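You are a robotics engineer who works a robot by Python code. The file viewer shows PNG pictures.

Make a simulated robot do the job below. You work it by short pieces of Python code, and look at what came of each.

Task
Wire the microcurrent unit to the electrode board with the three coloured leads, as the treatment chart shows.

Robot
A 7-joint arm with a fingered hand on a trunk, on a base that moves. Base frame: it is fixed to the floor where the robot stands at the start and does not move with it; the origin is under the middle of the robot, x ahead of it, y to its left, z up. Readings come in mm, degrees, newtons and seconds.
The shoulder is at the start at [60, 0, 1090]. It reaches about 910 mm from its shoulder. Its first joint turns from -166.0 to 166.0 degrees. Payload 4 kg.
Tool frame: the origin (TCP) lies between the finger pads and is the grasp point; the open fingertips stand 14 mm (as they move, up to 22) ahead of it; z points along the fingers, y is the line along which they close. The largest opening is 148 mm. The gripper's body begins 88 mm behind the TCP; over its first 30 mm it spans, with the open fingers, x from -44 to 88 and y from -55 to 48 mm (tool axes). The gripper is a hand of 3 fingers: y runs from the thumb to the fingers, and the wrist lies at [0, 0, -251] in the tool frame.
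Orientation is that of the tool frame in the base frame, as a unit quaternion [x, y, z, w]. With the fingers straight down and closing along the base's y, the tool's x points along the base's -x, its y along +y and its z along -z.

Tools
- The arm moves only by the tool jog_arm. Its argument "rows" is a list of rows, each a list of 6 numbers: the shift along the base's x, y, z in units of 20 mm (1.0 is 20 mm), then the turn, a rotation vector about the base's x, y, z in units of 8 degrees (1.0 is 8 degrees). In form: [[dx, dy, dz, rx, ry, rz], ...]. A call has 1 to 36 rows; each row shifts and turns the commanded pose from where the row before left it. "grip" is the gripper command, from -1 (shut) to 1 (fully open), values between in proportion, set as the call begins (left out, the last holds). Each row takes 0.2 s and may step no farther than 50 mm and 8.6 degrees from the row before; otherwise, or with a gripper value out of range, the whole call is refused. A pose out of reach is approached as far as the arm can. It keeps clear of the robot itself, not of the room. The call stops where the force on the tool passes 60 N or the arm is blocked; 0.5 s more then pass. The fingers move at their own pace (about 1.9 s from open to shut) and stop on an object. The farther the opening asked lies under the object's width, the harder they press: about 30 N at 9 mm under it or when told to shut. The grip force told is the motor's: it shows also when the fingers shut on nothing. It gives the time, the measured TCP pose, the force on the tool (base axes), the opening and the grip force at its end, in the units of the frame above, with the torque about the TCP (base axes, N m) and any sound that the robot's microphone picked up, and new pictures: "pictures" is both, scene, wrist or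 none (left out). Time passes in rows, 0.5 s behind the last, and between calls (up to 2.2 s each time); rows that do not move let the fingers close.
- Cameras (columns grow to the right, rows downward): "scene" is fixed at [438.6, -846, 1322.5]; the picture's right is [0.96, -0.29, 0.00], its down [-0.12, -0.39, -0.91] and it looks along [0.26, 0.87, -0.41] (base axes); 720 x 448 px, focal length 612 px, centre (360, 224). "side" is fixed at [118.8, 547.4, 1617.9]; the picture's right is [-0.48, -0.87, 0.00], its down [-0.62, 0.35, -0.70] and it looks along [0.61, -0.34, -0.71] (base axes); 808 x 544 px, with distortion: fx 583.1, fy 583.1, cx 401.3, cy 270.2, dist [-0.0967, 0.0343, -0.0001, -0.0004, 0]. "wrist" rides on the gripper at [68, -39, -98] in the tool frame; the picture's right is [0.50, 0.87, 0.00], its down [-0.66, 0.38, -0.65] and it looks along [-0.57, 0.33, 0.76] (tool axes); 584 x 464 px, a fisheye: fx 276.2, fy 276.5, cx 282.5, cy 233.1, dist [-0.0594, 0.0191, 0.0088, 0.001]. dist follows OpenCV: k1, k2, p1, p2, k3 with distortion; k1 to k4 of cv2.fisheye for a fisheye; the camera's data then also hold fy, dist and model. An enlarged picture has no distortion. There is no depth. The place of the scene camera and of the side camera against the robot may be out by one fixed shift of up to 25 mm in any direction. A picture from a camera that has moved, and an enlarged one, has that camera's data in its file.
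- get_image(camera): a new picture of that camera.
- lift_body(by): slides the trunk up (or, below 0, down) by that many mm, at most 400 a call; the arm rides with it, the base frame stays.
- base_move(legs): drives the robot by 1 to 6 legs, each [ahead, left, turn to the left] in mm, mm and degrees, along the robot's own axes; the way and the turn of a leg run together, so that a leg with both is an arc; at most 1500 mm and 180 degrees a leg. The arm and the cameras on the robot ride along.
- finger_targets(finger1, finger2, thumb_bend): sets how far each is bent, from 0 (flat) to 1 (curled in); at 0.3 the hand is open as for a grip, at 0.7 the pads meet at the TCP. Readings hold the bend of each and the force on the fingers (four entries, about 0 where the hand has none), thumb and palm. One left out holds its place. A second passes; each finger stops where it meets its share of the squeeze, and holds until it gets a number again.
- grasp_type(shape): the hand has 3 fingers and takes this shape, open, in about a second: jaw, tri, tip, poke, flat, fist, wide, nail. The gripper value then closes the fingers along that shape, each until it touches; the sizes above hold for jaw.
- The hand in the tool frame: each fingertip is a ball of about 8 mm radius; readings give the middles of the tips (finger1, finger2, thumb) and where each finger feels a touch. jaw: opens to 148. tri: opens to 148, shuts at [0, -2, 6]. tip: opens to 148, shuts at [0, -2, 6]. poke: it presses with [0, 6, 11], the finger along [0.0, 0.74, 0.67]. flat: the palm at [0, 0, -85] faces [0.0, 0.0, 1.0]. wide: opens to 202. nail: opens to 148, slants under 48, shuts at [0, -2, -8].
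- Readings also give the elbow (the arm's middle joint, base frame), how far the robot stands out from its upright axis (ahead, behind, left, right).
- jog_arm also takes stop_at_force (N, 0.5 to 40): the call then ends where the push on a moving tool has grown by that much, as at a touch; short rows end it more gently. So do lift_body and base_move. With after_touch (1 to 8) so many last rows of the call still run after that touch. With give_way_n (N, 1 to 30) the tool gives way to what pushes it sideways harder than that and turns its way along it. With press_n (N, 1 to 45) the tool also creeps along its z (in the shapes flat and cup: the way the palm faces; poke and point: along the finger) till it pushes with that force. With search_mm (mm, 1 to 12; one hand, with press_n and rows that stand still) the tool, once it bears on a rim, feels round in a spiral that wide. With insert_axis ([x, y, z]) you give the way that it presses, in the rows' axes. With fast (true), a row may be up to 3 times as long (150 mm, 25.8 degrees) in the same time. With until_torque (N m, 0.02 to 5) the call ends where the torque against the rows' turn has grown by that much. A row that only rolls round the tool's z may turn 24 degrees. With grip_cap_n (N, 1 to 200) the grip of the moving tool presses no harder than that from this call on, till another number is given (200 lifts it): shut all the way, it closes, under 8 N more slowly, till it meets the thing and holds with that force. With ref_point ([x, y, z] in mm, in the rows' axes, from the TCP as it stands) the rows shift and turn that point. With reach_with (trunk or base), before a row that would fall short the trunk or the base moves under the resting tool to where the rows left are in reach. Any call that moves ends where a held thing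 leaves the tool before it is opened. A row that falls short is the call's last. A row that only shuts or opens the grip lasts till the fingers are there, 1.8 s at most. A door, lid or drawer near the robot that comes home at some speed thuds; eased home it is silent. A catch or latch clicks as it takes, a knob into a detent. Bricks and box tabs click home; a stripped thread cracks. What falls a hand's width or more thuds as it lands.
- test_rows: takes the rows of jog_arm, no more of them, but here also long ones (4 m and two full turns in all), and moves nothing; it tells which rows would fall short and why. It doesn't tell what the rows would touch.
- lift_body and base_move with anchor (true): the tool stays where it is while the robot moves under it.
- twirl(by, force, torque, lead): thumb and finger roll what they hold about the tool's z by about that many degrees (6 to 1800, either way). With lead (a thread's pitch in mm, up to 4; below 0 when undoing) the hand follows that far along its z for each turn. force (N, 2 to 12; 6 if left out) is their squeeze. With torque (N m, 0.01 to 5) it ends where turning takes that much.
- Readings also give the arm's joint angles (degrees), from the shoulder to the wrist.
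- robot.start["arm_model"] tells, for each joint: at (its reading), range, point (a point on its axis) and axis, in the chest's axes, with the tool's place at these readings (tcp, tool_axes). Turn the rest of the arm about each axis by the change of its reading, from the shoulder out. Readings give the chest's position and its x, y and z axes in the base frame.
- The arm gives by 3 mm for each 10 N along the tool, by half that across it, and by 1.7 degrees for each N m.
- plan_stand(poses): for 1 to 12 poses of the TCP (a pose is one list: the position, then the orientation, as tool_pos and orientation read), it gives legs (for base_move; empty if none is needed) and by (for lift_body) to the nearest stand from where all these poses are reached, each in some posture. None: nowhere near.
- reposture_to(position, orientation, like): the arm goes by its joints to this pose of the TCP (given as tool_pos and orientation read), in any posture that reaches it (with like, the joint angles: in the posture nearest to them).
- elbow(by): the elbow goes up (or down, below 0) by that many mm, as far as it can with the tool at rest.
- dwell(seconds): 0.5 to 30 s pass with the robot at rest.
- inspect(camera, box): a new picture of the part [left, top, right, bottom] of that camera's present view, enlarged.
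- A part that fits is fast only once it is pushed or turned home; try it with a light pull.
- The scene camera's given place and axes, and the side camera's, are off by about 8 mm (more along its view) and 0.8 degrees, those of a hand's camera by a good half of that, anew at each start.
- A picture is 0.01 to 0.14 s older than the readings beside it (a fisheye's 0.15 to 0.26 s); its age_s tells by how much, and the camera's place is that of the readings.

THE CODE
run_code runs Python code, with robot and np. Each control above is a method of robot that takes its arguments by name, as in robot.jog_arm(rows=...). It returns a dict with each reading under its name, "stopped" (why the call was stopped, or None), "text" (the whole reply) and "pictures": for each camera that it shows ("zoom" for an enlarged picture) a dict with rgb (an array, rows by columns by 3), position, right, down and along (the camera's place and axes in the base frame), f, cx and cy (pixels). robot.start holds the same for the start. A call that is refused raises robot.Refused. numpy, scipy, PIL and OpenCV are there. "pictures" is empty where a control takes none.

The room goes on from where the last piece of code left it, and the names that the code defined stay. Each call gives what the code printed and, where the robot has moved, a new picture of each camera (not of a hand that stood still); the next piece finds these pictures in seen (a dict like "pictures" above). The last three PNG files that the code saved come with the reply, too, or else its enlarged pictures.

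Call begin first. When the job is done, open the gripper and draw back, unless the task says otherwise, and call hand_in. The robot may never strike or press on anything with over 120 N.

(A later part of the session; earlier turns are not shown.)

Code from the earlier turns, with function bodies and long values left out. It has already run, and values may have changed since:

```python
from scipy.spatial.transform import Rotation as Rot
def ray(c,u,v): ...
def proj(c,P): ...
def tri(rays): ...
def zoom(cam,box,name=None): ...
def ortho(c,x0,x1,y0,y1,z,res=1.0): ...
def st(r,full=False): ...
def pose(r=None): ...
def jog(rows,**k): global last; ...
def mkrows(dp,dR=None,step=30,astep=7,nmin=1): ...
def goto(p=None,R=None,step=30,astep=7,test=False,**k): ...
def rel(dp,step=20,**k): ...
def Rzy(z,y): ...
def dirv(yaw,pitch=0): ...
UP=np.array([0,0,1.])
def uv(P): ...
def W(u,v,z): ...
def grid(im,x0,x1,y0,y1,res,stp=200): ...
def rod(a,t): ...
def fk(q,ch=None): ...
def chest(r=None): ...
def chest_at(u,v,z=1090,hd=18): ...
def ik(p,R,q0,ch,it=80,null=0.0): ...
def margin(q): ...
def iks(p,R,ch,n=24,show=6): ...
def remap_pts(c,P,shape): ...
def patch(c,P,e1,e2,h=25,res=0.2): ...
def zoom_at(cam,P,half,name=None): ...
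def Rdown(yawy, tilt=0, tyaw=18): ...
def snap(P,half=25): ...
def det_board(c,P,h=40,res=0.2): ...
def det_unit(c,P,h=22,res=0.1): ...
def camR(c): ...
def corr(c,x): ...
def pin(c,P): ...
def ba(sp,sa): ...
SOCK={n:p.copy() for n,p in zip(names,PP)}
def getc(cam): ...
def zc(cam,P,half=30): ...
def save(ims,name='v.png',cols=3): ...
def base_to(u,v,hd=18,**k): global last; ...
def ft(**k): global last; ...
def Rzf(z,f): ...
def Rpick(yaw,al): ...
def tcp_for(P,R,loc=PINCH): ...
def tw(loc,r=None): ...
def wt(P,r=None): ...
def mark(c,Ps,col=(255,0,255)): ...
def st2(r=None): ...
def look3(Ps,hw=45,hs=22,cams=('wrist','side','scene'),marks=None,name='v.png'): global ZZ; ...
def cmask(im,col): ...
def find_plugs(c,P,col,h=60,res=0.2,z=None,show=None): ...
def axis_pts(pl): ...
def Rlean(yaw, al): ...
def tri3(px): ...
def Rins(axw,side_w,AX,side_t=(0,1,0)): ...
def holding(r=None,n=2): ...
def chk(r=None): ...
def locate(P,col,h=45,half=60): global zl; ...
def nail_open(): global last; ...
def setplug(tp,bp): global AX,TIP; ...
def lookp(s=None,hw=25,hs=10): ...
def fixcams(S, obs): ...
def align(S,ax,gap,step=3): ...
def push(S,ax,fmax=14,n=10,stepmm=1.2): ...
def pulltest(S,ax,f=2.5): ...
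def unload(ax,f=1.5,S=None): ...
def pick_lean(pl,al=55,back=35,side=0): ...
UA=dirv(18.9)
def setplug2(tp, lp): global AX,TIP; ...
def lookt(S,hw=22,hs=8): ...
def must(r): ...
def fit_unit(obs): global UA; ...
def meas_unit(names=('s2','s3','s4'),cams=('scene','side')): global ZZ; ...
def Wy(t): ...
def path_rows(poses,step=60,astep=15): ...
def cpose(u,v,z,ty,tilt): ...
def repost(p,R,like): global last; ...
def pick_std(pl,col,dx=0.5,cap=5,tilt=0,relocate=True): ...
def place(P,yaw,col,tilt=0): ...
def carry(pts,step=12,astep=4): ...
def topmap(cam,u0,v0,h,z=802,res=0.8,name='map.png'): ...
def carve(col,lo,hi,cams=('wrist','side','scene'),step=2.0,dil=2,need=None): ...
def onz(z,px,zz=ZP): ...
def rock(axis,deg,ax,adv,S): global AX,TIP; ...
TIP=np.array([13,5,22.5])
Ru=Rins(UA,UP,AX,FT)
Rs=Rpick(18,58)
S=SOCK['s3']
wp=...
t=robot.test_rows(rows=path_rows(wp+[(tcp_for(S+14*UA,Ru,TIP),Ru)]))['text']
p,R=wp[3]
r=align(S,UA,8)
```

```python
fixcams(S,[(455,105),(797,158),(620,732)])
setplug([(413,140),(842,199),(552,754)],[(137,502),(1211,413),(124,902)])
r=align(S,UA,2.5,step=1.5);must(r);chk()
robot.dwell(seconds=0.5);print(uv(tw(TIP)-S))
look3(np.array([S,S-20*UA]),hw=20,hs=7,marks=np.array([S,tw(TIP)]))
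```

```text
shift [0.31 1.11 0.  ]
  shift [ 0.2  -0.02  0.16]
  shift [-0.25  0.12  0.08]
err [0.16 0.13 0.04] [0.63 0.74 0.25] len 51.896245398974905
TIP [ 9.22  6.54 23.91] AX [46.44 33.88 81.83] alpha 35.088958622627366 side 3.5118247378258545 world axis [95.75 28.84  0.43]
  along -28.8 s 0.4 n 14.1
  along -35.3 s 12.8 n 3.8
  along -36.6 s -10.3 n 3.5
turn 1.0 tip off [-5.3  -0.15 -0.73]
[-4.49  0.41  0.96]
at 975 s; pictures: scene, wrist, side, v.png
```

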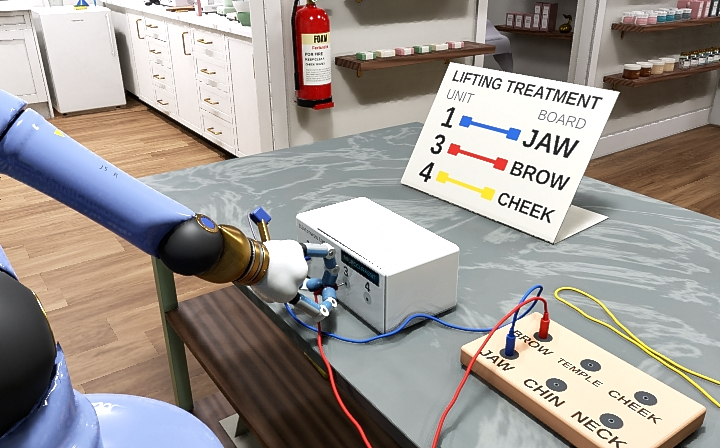

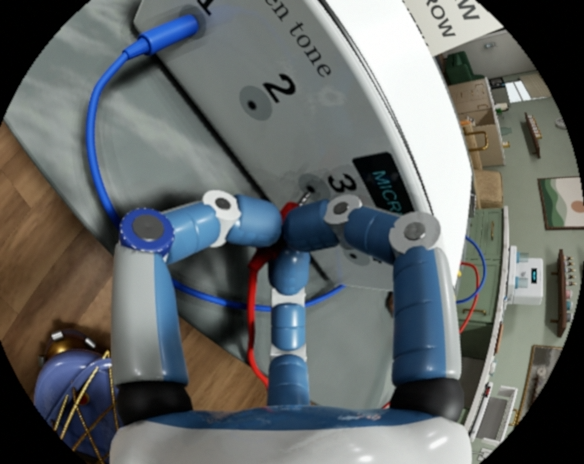

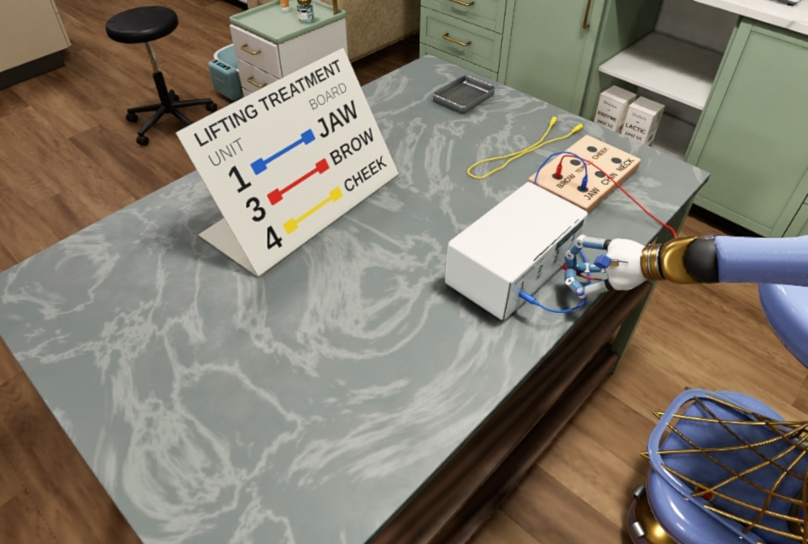

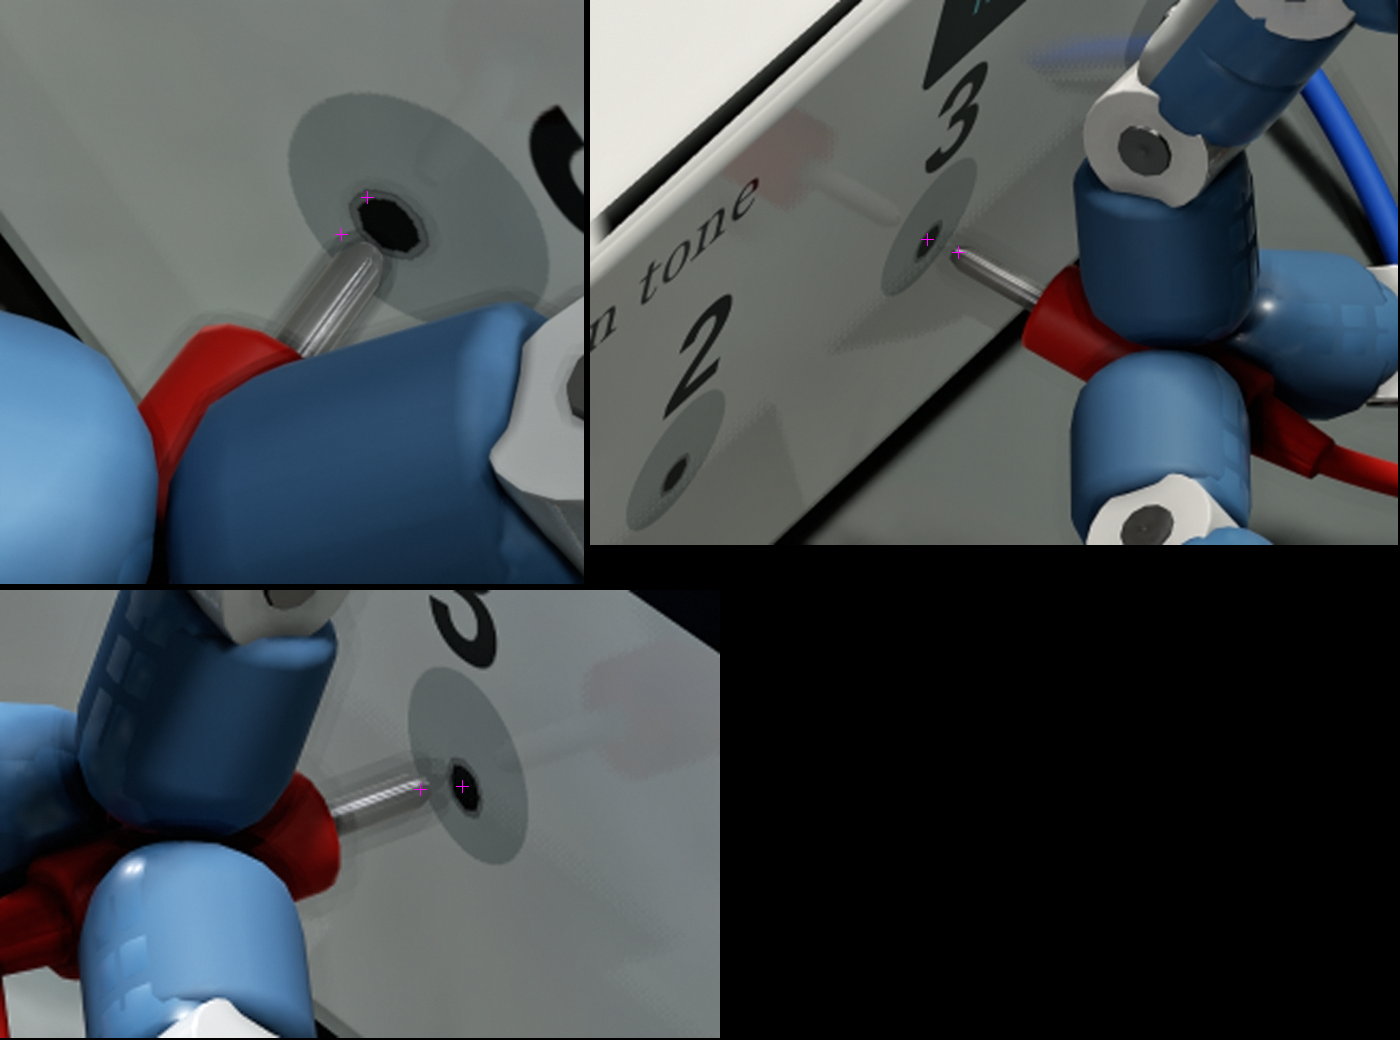

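```python
fixcams(S,[(389,223),(929,242),(465,787)])
t,e=tri3([(373,244),(952,252),(428,785)]);print(uv(t-S),e)
TIP=wt(t);d=S-t;lat=d-(d@UA)*UA
r=jog([list(lat/40)+[0,0,0]]*2+[[0]*6]);print(uv(tw(TIP)-S))
push(S,UA,fmax=5,n=7,stepmm=1.2);print(uv(tw(TIP)-S))
look3(np.array([S,S-25*UA]),hw=20,hs=8,marks=np.array([S]))
```

```text
shift [-0.26  2.13 -0.88]
  shift [0.39 0.03 0.24]
  shift [-0.26  0.13  0.09]
[-3.53  0.8   1.22] [0.19 0.04 0.18]
[-3.24 -0.15 -0.77]
depth -2.0 Fax -0.2 F [0.19 0.03 0.25] ff [3.6, 16.4, 0.0, 0.0, 15.6, 0.1] t1 [0.4, 1.3, -1.5] None []
depth -0.9 Fax -0.6 F [ 0.68 -0.21 -0.48] ff [3.6, 16.3, 0.0, 0.0, 15.6, 0.0] t1 [0.5, 0.5, -0.5] None []
depth 0.1 Fax 0.0 F [-0.11  0.3  -0.47] ff [3.3, 15.8, 0.0, 0.0, 15.8, 0.1] t1 [1.0, 0.4, -0.2] None []
depth 2.4 Fax 0.4 F [-0.4  -0.16 -0.33] ff [3.2, 15.4, 0.1, 0.0, 15.9, 0.0] t1 [0.1, 0.8, -1.9] None []
depth 3.1 Fax 1.0 F [-1.17  0.46 -0.39] ff [3.6, 15.3, 0.0, 0.0, 16.2, 0.0] t1 [-0.6, 1.3, -1.6] None []
depth 3.4 Fax 1.7 F [-1.77 -0.01  0.38] ff [4.3, 15.6, 0.0, 0.0, 15.7, 0.0] t1 [0.1, 0.5, -1.9] None []
depth 4.6 Fax 3.6 F [-3.75 -0.22 -0.22] ff [3.5, 16.2, 0.1, 0.0, 16.5, 0.0] t1 [0.0, 1.2, -2.1] None []
[ 4.57 -0.38  0.73]
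at 982 s; pictures: scene, wrist, side, v.png
```

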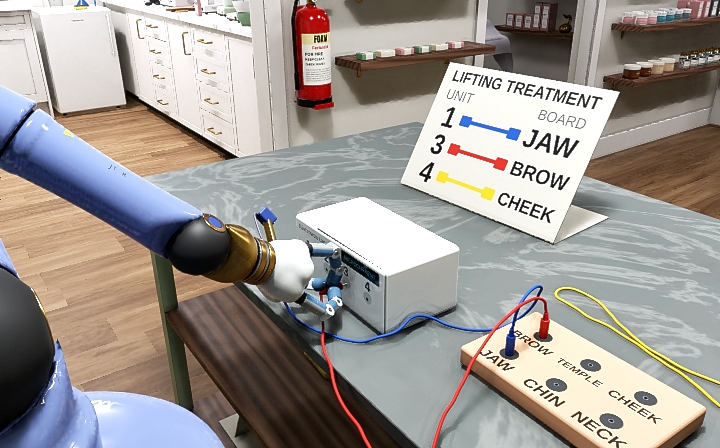

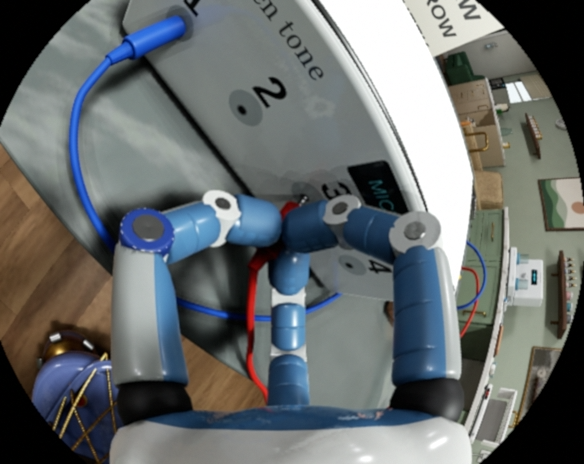

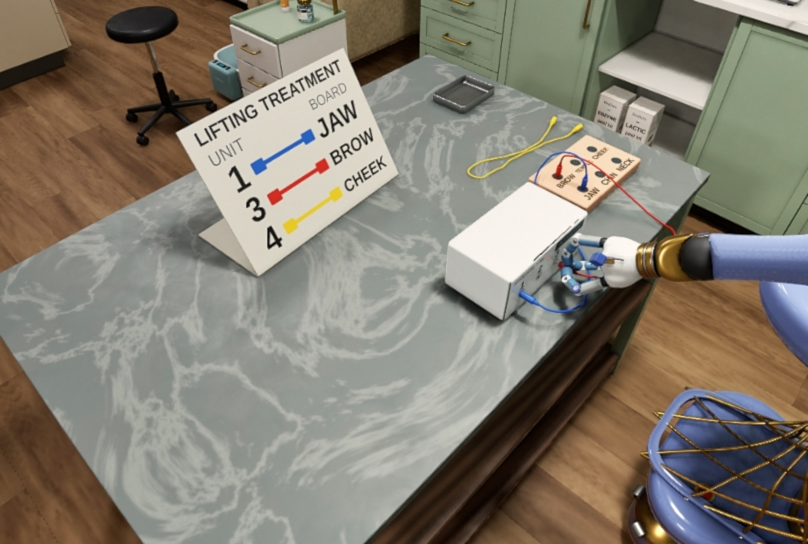

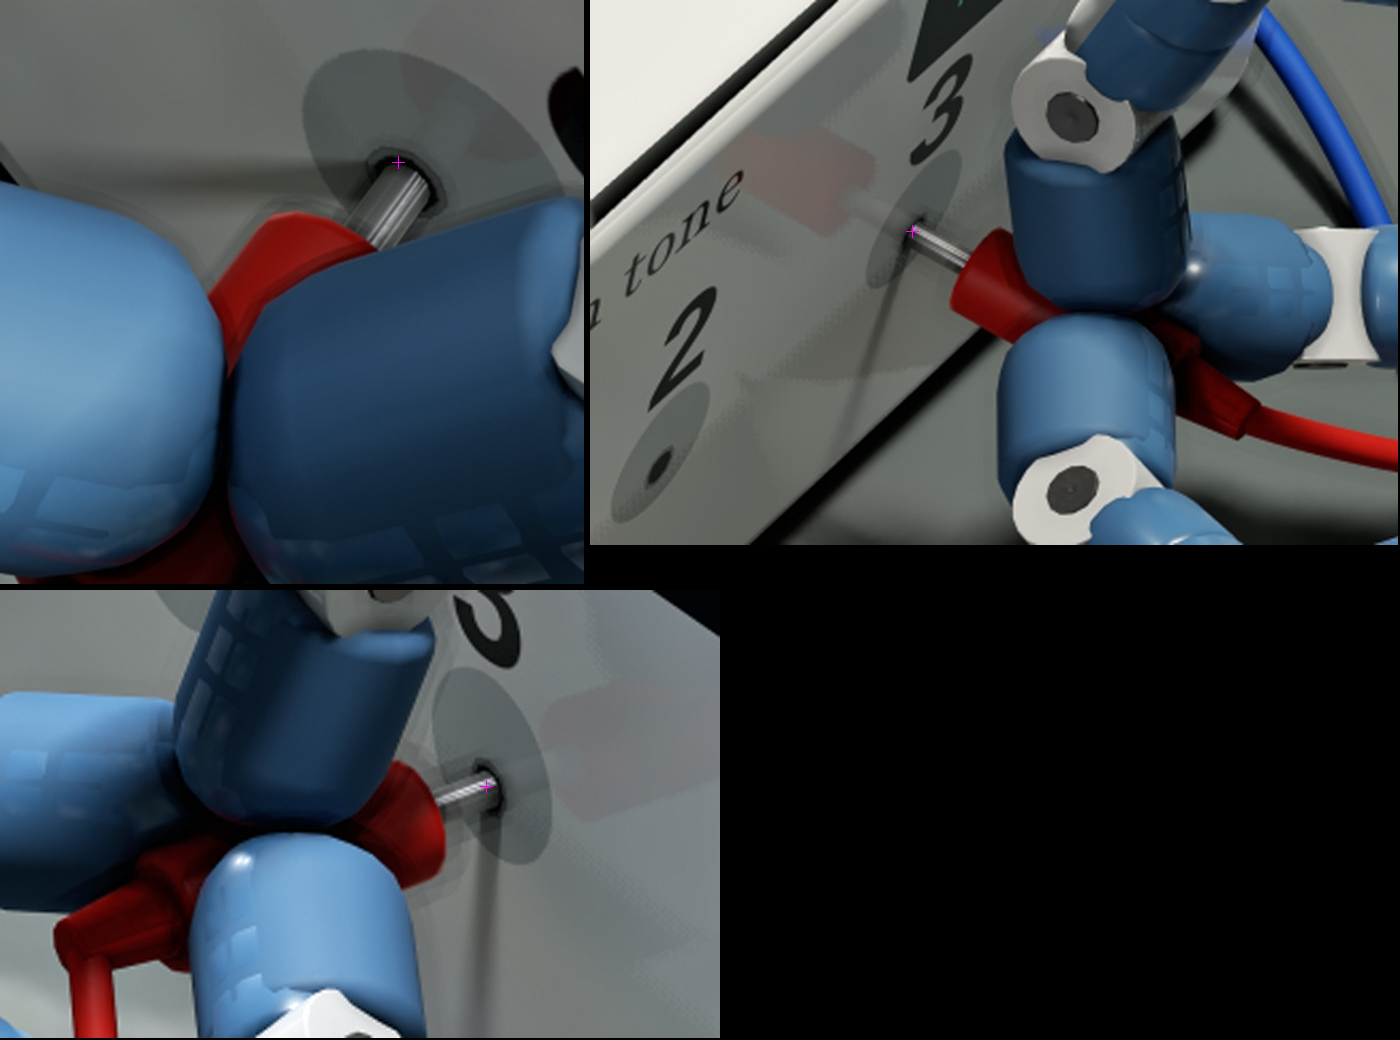

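```python
axr=-np.cross(UP,UA)
p,R=pose();R2=Rot.from_rotvec(np.radians(12)*axr)*R
t=robot.test_rows(rows=path_rows([(p+10*UA,R2)]))['text'];print(t);assert 'every row' in t
push(S,UA,fmax=6,n=1,stepmm=1.0)
for k in range(3):
    r=rock(axr,3,UA,0.9,S)
    if -np.array(r.get('mean force',r['contact_force']))@UA>7.5 or r['stopped']: break
st2();print(r['joint angles'])
look3(np.array([S,S-25*UA]),hw=20,hs=8,marks=np.array([S,S-30*UA]))
```

```text
every row is in reach
fingertips at the last pose, as now bent (base frame): [[648.0, -68.0, 861.0], [648.0, -79.0, 848.0], [639.0, -58.0, 850.0]]
depth 6.9 Fax 2.4 F [-2.4 -0.5 -0.2] ff [3.5, 16.4, 0.0, 0.0, 16.3, 0.0] t1 [0.0, 0.8, -2.1] None []
depth 7.8 F [-2.49 -0.6  -0.96] ff [1.2, 17.3, 0.0, 0.0, 17.2, 0.0] None []
depth 8.7 F [-3.87 -0.16 -1.14] ff [3.5, 15.9, 0.1, 0.1, 16.5, 0.0] None []
depth 9.6 F [-3.42  0.3  -1.71] ff [1.9, 17.9, 0.0, 0.1, 18.2, 0.0] None []
t 985.6 pos [646.4 -67.1 854.4] F [-3.2 -0.7 -1.4] M [-0.01  0.07  0.08] w 5.8 gf 15.0 stopped None
  bend [0.77, 0.72, 0.61] ff [1.9, 17.9, 0.0, 0.1, 18.2, 0.0] tips [[3.3, 1.6, -12.3], [-11.8, 5.8, -8.5], [0.2, -13.2, -7.5]] touch [[-1.9, -1.0, -5.3], [-10.8, 0.1, -3.0], [-3.9, -9.1, -1.6]]
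[-101.1, 79.2, -58.5, 125.8, 15.0, -28.4, 136.2]
at 986 s; pictures: scene, wrist, side, v.png
```

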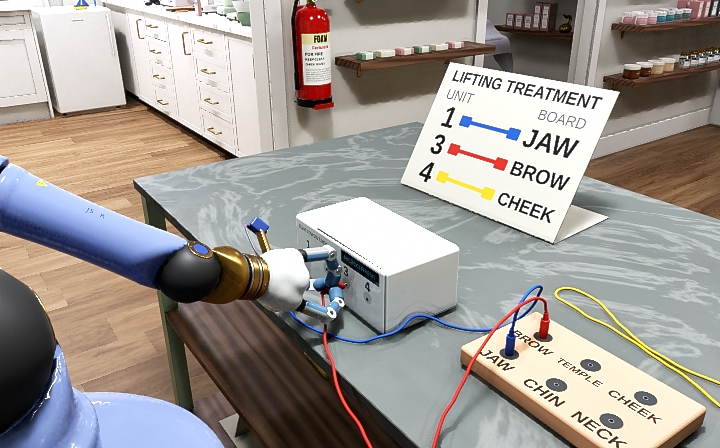

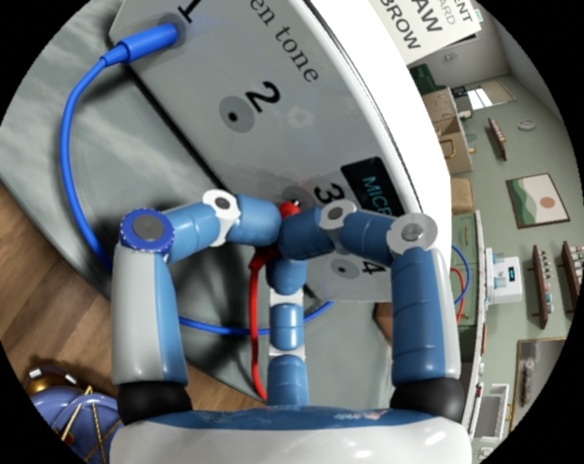

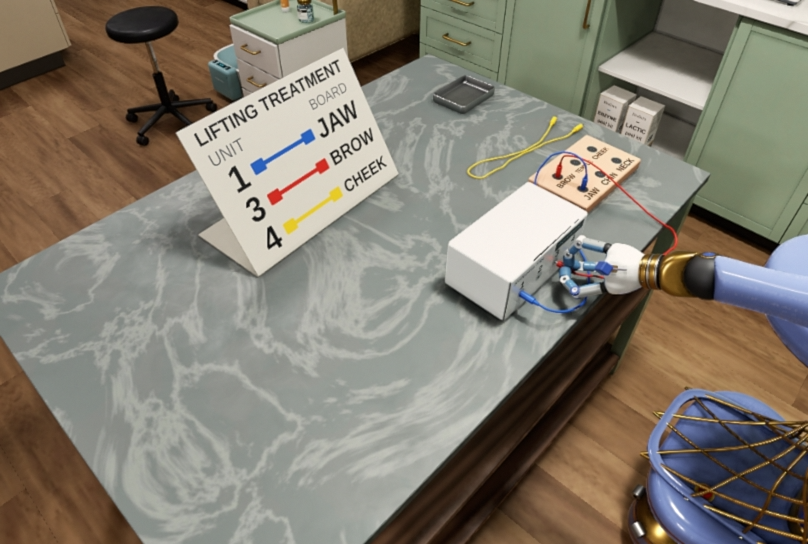

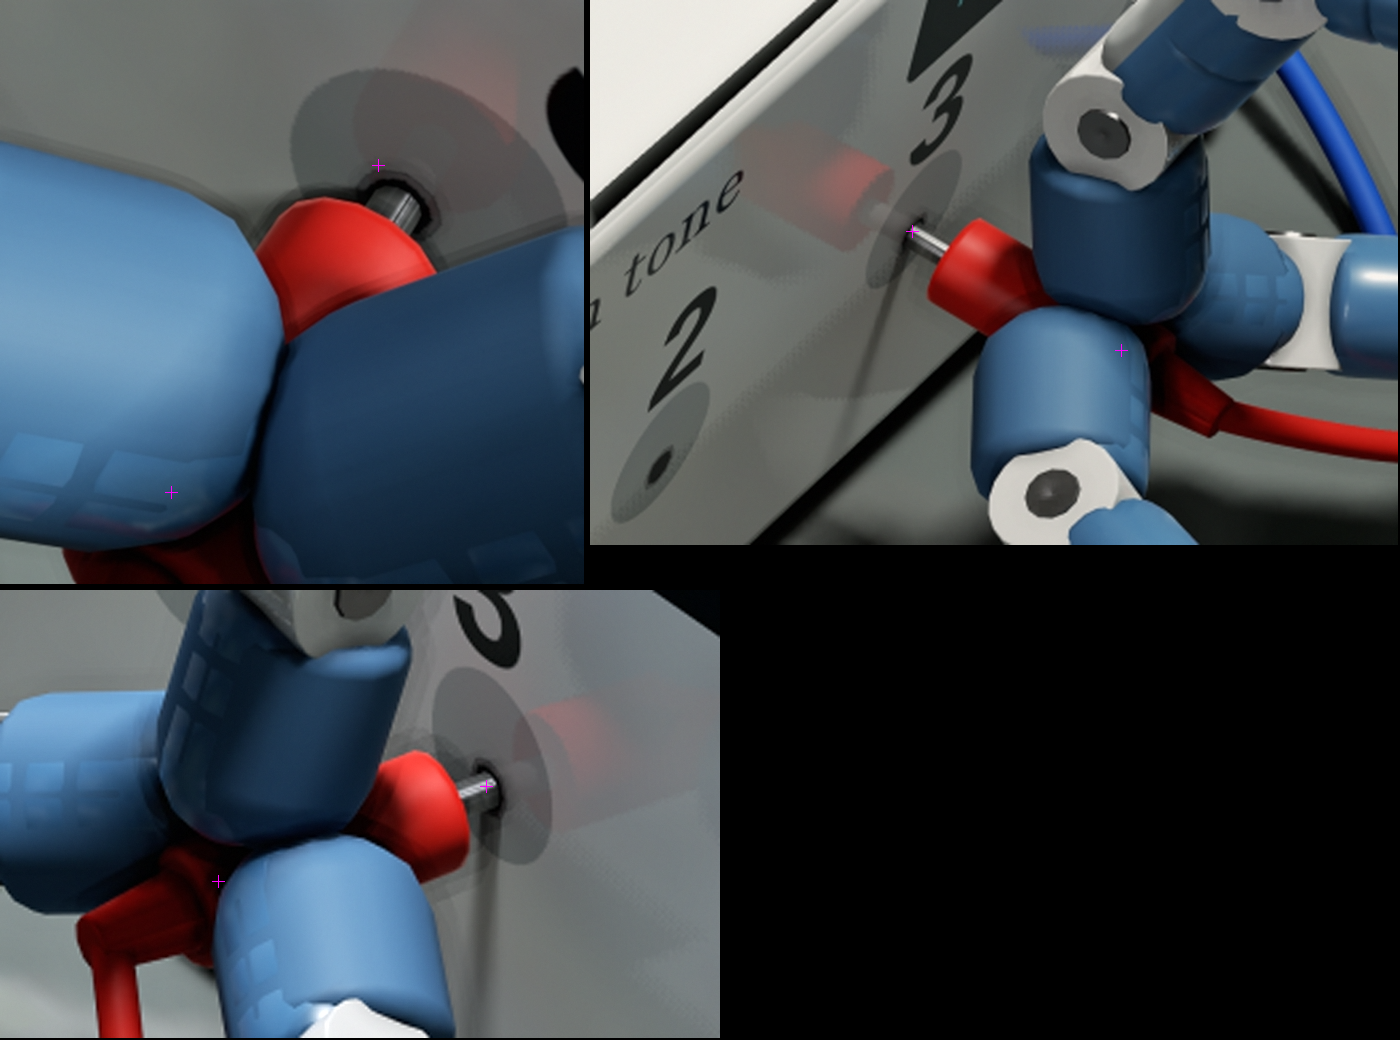

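```python
r=jog([[0,0,-0.025,0,0,0]]*2+[[0]*6]*3,grip=-1,grip_cap_n=20);st2();print(r.get('mean force'))
push(S,UA,fmax=9,n=4,stepmm=1.0)
st2()
look3(np.array([S,S-25*UA]),hw=20,hs=8,marks=np.array([S,S-30*UA]))
```

```text
t 986.7 pos [645.7 -67.7 851.7] F [-5.1 -1.8  1.1] M [-0.01  0.08 -0.01] w 5.9 gf 20.4 stopped None
  bend [0.77, 0.72, 0.61] ff [8.5, 21.8, 0.0, 0.0, 23.5, 0.0] tips [[3.3, 1.6, -12.3], [-11.8, 5.8, -8.5], [0.2, -13.2, -7.5]] touch [[-2.0, -2.2, -4.3], [-11.1, 1.0, -2.6], [-4.1, -8.9, -2.0]]
[-5.6, -0.77, 1.48]
depth 8.8 Fax 7.9 F [-7.87 -1.37 -0.17] ff [8.1, 21.6, 0.1, 0.0, 23.6, 0.0] t1 [-2.5, -2.1, -5.4] None []
depth 9.1 Fax 9.6 F [-9.23 -2.62 -0.36] ff [7.4, 22.2, 0.1, 0.1, 24.0, 0.1] t1 [-1.2, -1.5, -4.5] None []
t 988.7 pos [646.2 -67.9 851.9] F [-9.4 -2.5  0. ] M [-0.02  0.1   0.02] w 6.5 gf 20.1 stopped None
  bend [0.77, 0.72, 0.6] ff [7.4, 22.2, 0.1, 0.1, 24.0, 0.1] tips [[4.0, 1.2, -11.0], [-11.8, 5.8, -8.5], [0.2, -13.2, -7.5]] touch [[-1.2, -1.5, -4.5], [-11.4, -0.1, -3.3], [-4.3, -9.3, -1.8]]
at 989 s; pictures: scene, wrist, side, v.png
```

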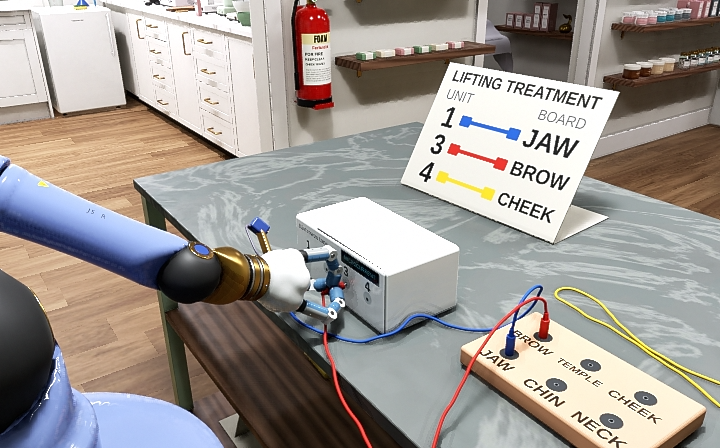

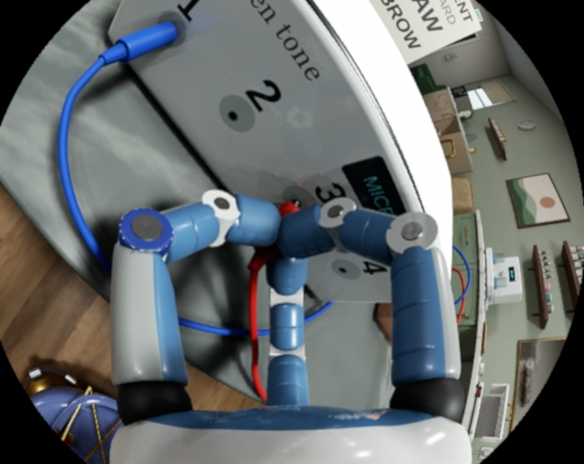

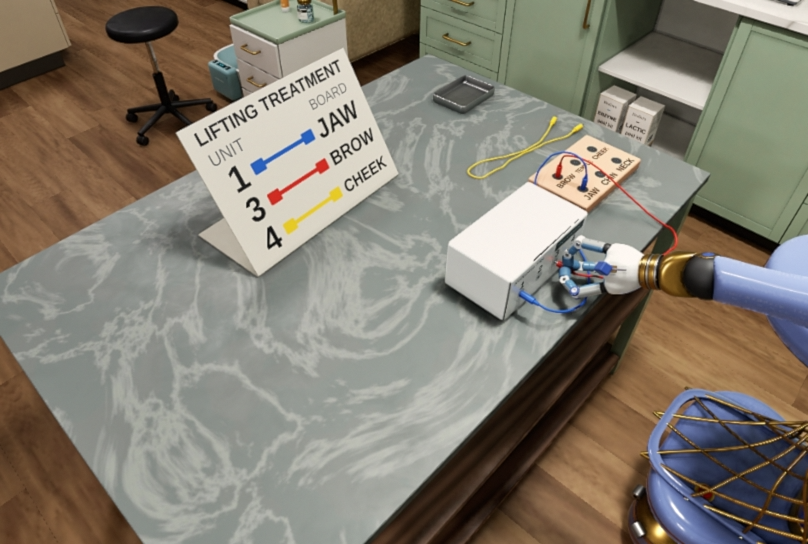

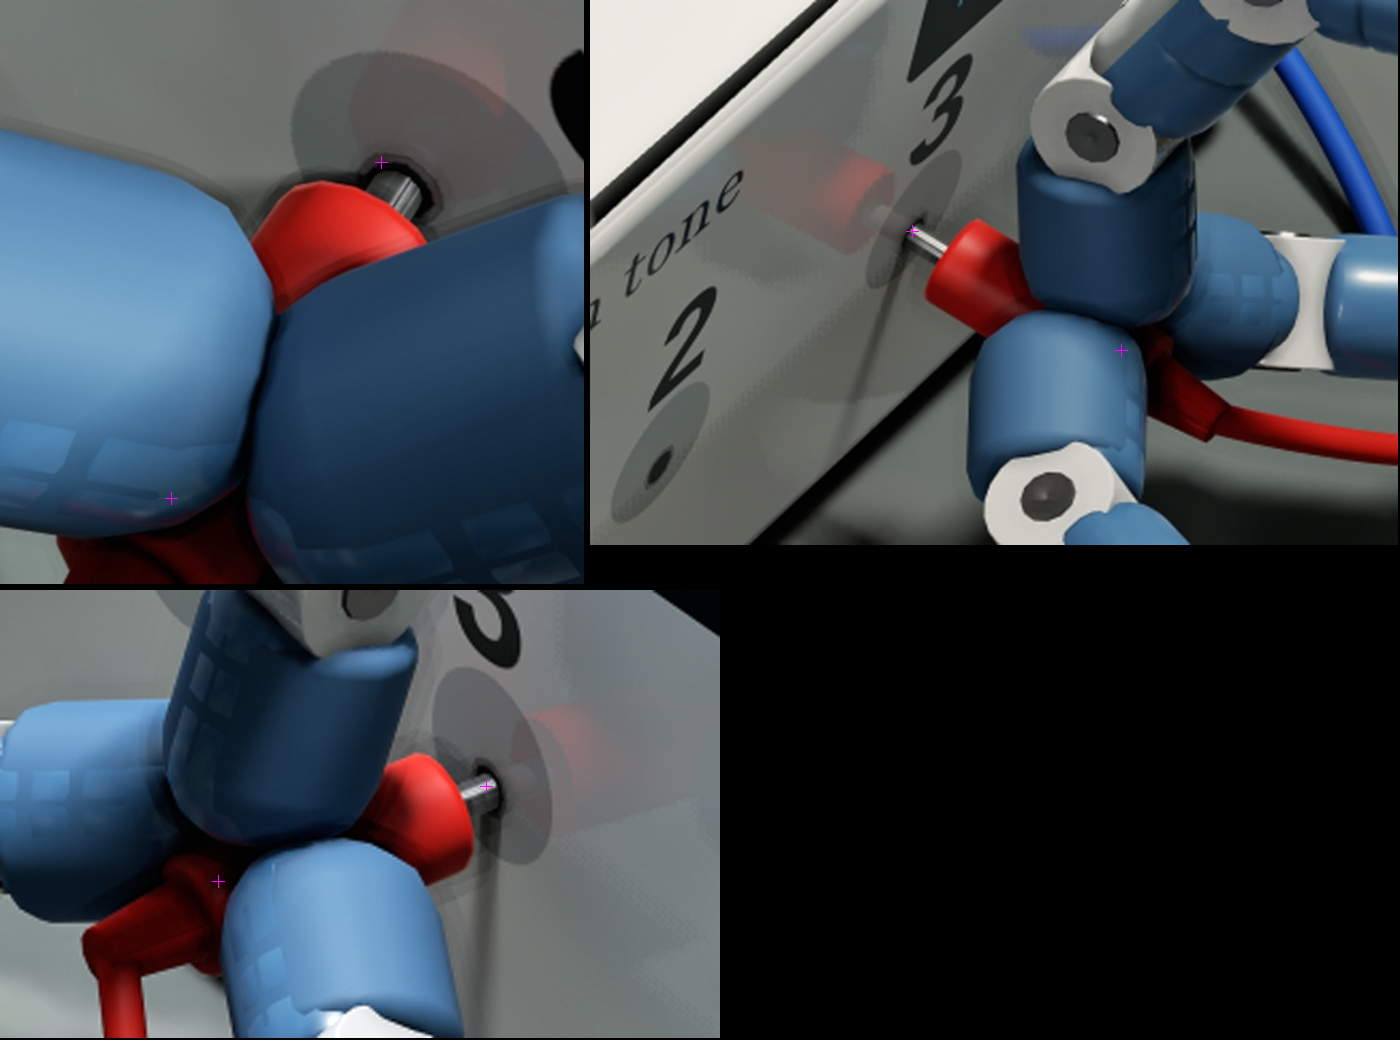

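```python
push(S,UA,fmax=12.8,n=7,stepmm=0.8)
st2()
look3(np.array([S,S-25*UA]),hw=20,hs=8,marks=np.array([S,S-30*UA]))
```

```text
depth 10.7 Fax 11.1 F [-10.77  -2.87  -0.08] ff [8.1, 23.1, 0.0, 0.1, 24.1, 0.0] t1 [-1.2, -0.9, -3.9] None []
depth 12.0 Fax 9.9 F [-9.64 -2.43 -0.57] ff [6.1, 23.5, 0.1, 0.0, 24.9, 0.0] t1 [-1.3, -0.8, -3.2] None []
depth 12.3 Fax 10.8 F [-10.41  -2.77  -1.15] ff [6.5, 24.1, 0.0, 0.0, 25.0, 0.0] t1 [-0.7, -0.6, -2.3] None []
depth 12.4 Fax 11.3 F [-11.12  -2.32  -0.06] ff [6.9, 24.2, 0.0, 0.1, 24.7, 0.0] t1 [-1.1, -0.9, -3.0] None []
depth 12.6 Fax 11.5 F [-11.34  -2.38  -0.88] ff [6.8, 24.2, 0.0, 0.1, 24.8, 0.1] t1 [-0.4, -1.2, -3.2] None []
depth 13.1 Fax 12.7 F [-12.49  -2.8    0.77] ff [7.3, 24.1, 0.1, 0.0, 25.3, 0.0] t1 [-0.7, -1.7, -3.2] None []
depth 14.5 Fax 10.7 F [-10.74  -1.39  -0.24] ff [6.1, 24.1, 0.1, 0.0, 25.4, 0.1] t1 [-0.4, -0.7, -2.8] None []
t 995.2 pos [651.3 -66.3 852.4] F [-11.7  -1.6   0. ] M [-0.03  0.07  0.03] w 6.2 gf 20.2 stopped None
  bend [0.76, 0.72, 0.6] ff [6.1, 24.1, 0.1, 0.0, 25.4, 0.1] tips [[5.6, 1.0, -9.4], [-11.9, 5.5, -8.0], [0.2, -13.2, -7.5]] touch [[-0.4, -0.7, -2.8], [-10.3, 0.2, -2.5], [-3.8, -8.4, -2.5]]
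at 995 s; pictures: scene, wrist, side, v.png
```

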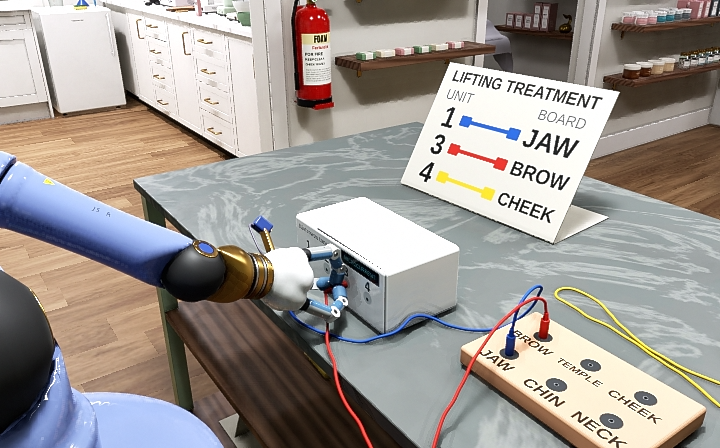

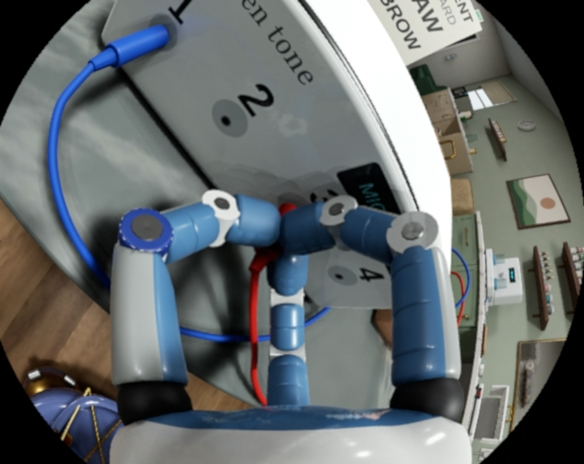

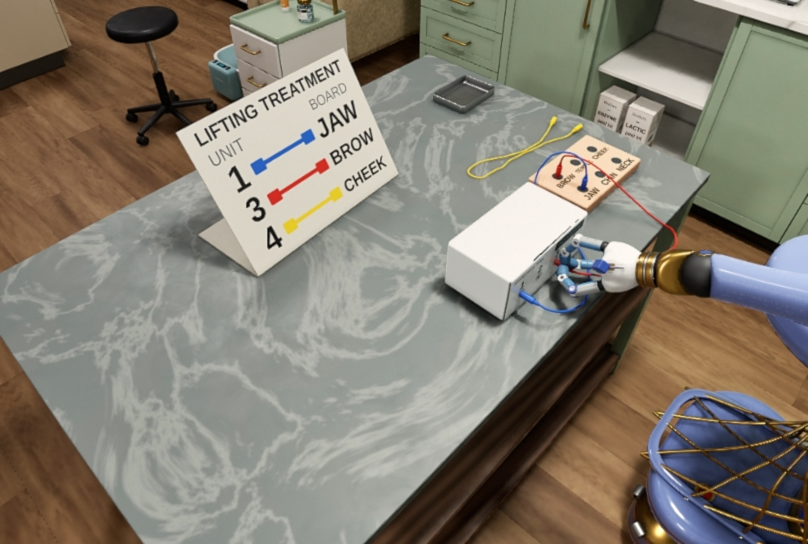

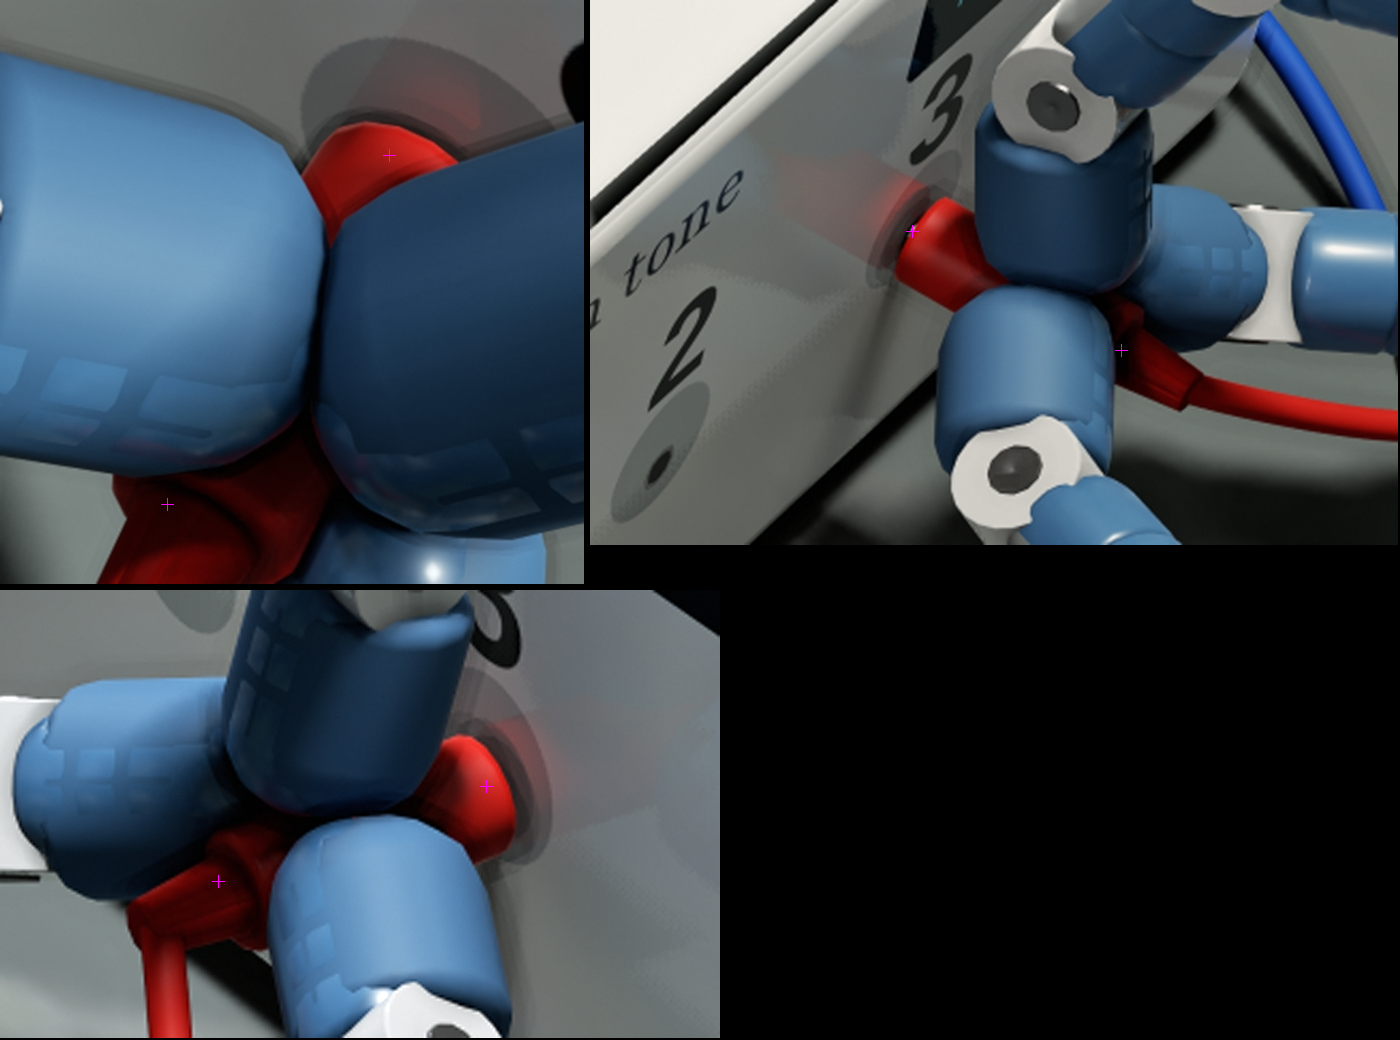

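```python
r=jog([list(np.cross(UP,UA)*0.35/20)+[0,0,0]]+[[0]*6]*2);print(r.get('mean force'),[l for l in r['text'].split('\n') if 'heard' in l])
push(S,UA,fmax=13,n=5,stepmm=0.7)
st2()
look3(np.array([S,S-25*UA]),hw=20,hs=8,marks=np.array([S,S-30*UA]))
```

```text
[-9.36, -1.19, -0.83] ['heard: snap']
depth 14.8 Fax 10.0 F [-9.93 -1.81 -0.79] ff [6.2, 24.3, 0.0, 0.0, 24.9, 0.0] t1 [-1.6, -2.0, -3.4] None []
depth 15.6 Fax 9.9 F [-9.53 -2.57 -0.23] ff [6.0, 24.4, 0.0, 0.0, 24.3, 0.1] t1 [-1.0, -0.9, -3.2] None []
depth 15.9 Fax 10.7 F [-10.3   -3.01  -0.33] ff [6.0, 24.7, 0.0, 0.0, 24.4, 0.0] t1 [-1.3, -0.8, -3.3] None []
depth 16.0 Fax 10.7 F [-10.4   -2.76  -0.27] ff [7.2, 24.2, 0.0, 0.1, 23.4, 0.0] t1 [-0.7, -1.7, -3.1] None []
depth 14.7 Fax 13.8 F [-13.19  -3.98   0.41] ff [8.3, 24.7, 0.0, 0.0, 24.1, 0.1] t1 [-0.8, -0.7, -2.5] None []
t 1000.4 pos [651.1 -65.  854.1] F [-11.5  -3.2   1.4] M [-0.03  0.08 -0.01] w 6.9 gf 20.1 stopped None
  bend [0.76, 0.72, 0.6] ff [8.3, 24.7, 0.0, 0.0, 24.1, 0.1] tips [[3.9, 1.9, -9.9], [-11.9, 5.5, -8.0], [0.5, -13.1, -8.5]] touch [[-0.8, -0.7, -2.5], [-11.2, 0.9, -3.2], [-4.0, -8.6, -3.8]]
at 1000 s; pictures: scene, wrist, side, v.png
```

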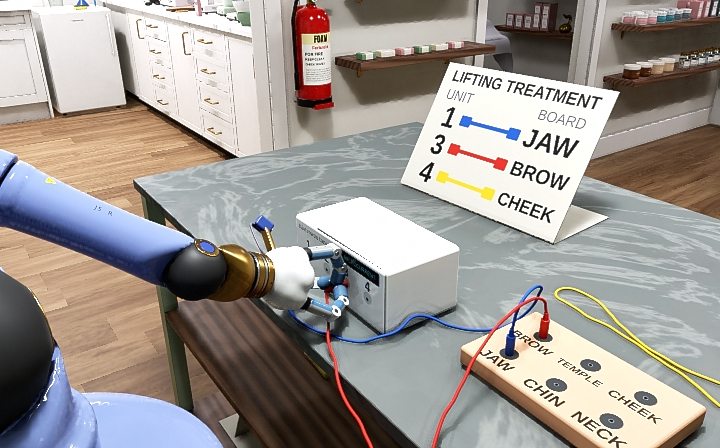

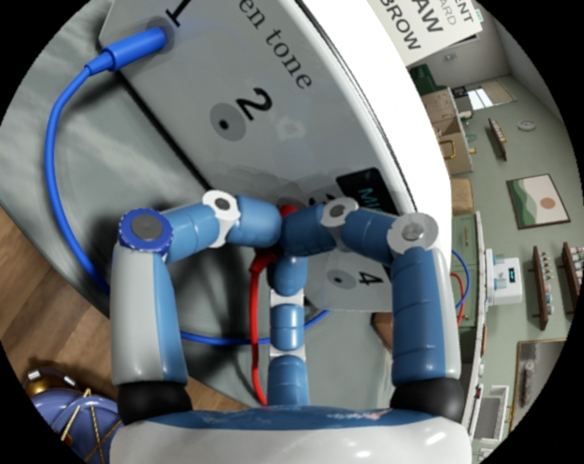

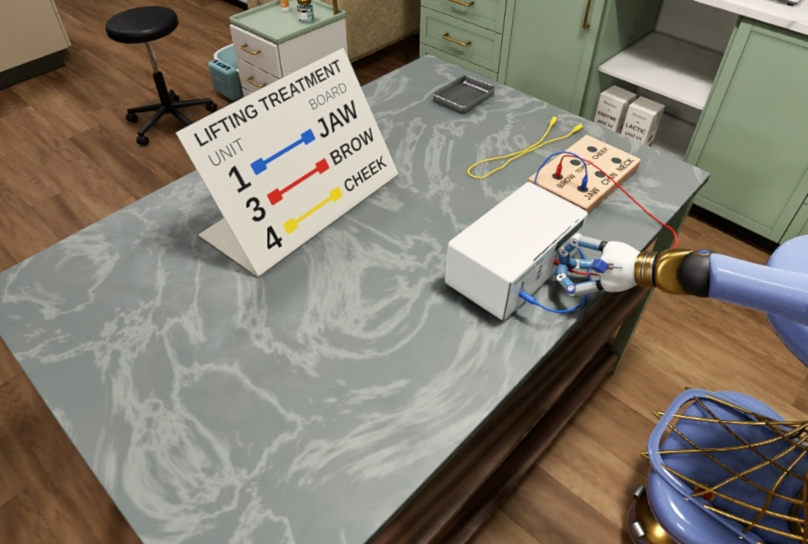

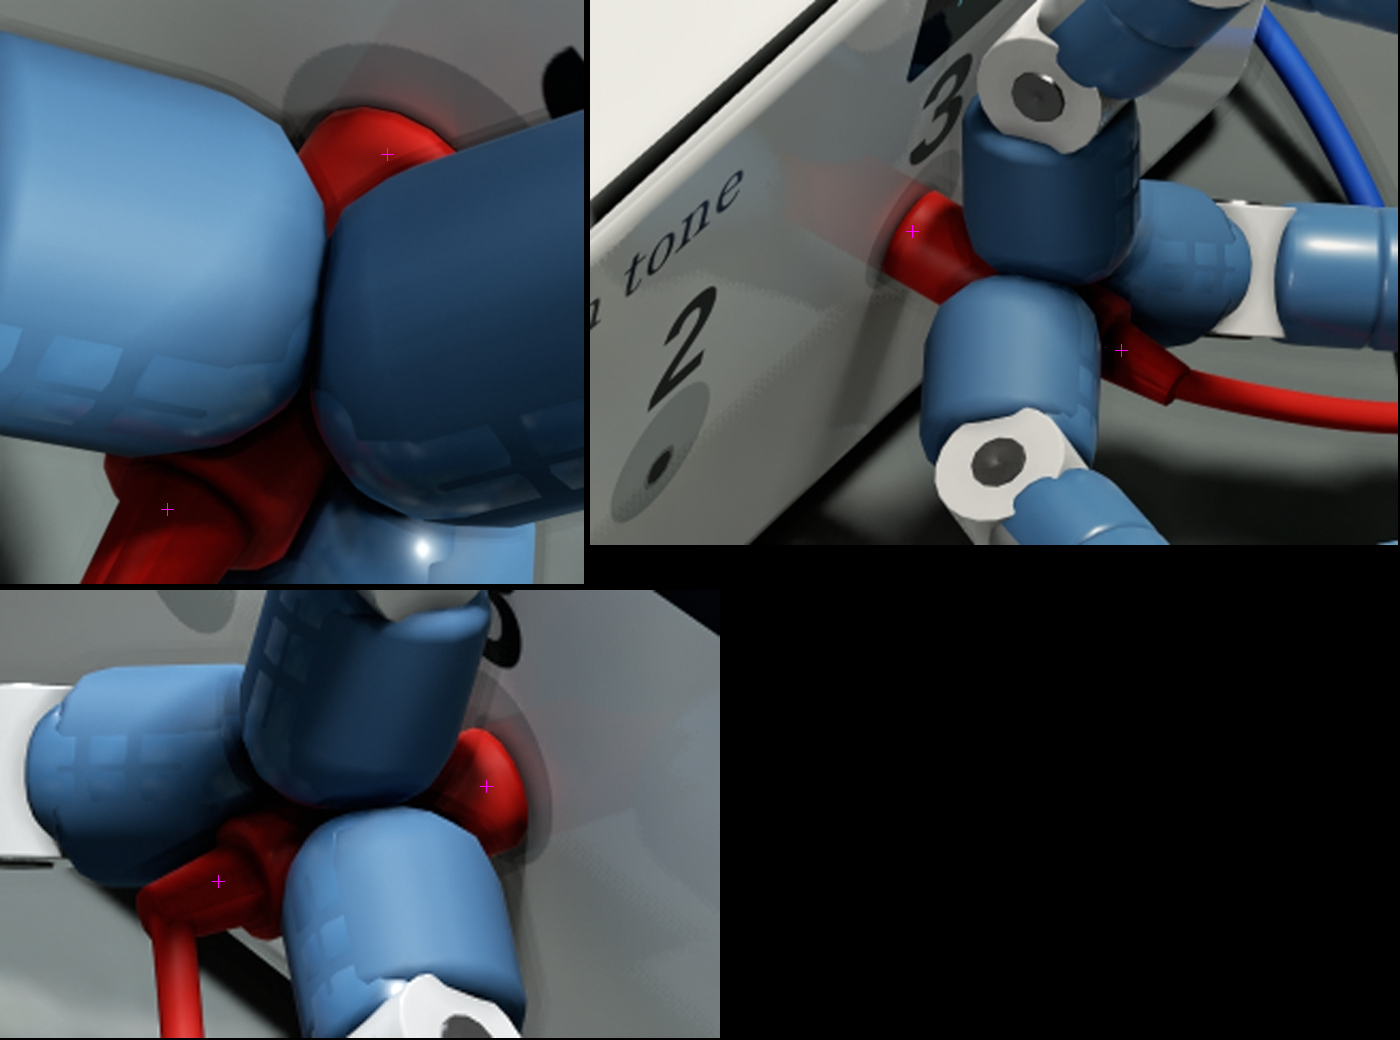

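```python
unload(UA,f=3.5)
r=jog([[0]*6]*3,grip=-0.74);st2()
r=rel(-6*UA,step=2);st(r)
r=jog([[0]*6]*2,grip=-0.62);st(r)
r=rel(-8*UA+[0,0,22],step=4,stop_at_force=3);st(r);must(r)
r=rel(-15*UA+[0,0,40],step=8);must(r)
r=goto(W(580,-300,1020),Rpick(18,60),step=15);must(r);print(r['joint angles'])
meas_unit(names=('s2','s4'))
```

```text
unloaded to 4.5
t 1005.4 pos [650.8 -65.5 853.6] F [-3.  -1.1 -2. ] M [ 0.08 -0.08 -0.05] w 20.2 gf 0.1 stopped None
  bend [0.71, 0.7, 0.58] ff [2.8, 0.0, 0.0, 0.1, 0.0, 0.0] tips [[15.4, 8.7, -8.8], [-16.2, 9.4, -8.3], [-0.1, -18.4, -9.2]] touch [[35.5, 21.3, -6.8], None, None]
t 1006.4 pos [649.5 -66.2 852.3] F [0.  0.  0.1] M [ 0.    0.01 -0.03] w 20.5 gf 0.1 stopped None
t 1007.2 pos [649.4 -66.  852. ] F [ 0.4 -0.5  0.7] M [ 0.03 -0.02  0.  ] w 27.5 gf 0.1 stopped None
t 1008.8 pos [640.5 -68.9 874.2] F [ 0.8 -0.5 -0.2] M [-0.01  0.03 -0.02] w 27.5 gf 0.0 stopped None
[-73.9, 19.1, -42.3, 113.2, -9.7, 28.1, 103.4]
[(2, 's2'), (2, 's4'), (1, 's2'), (1, 's4')]
unit centre shift uv [-1.81  4.71] turn -1.2 res [-0.5 -0.3 -0.6 -0.6  0.3 -1.1 -0.  -0.6]
[array([ 612.8, -151.6,  848. ]), array([ 612.1, -316.8,  848. ])]
at 1012 s; pictures: scene, wrist, side, 1159_zoom.png, 1160_zoom.png
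```

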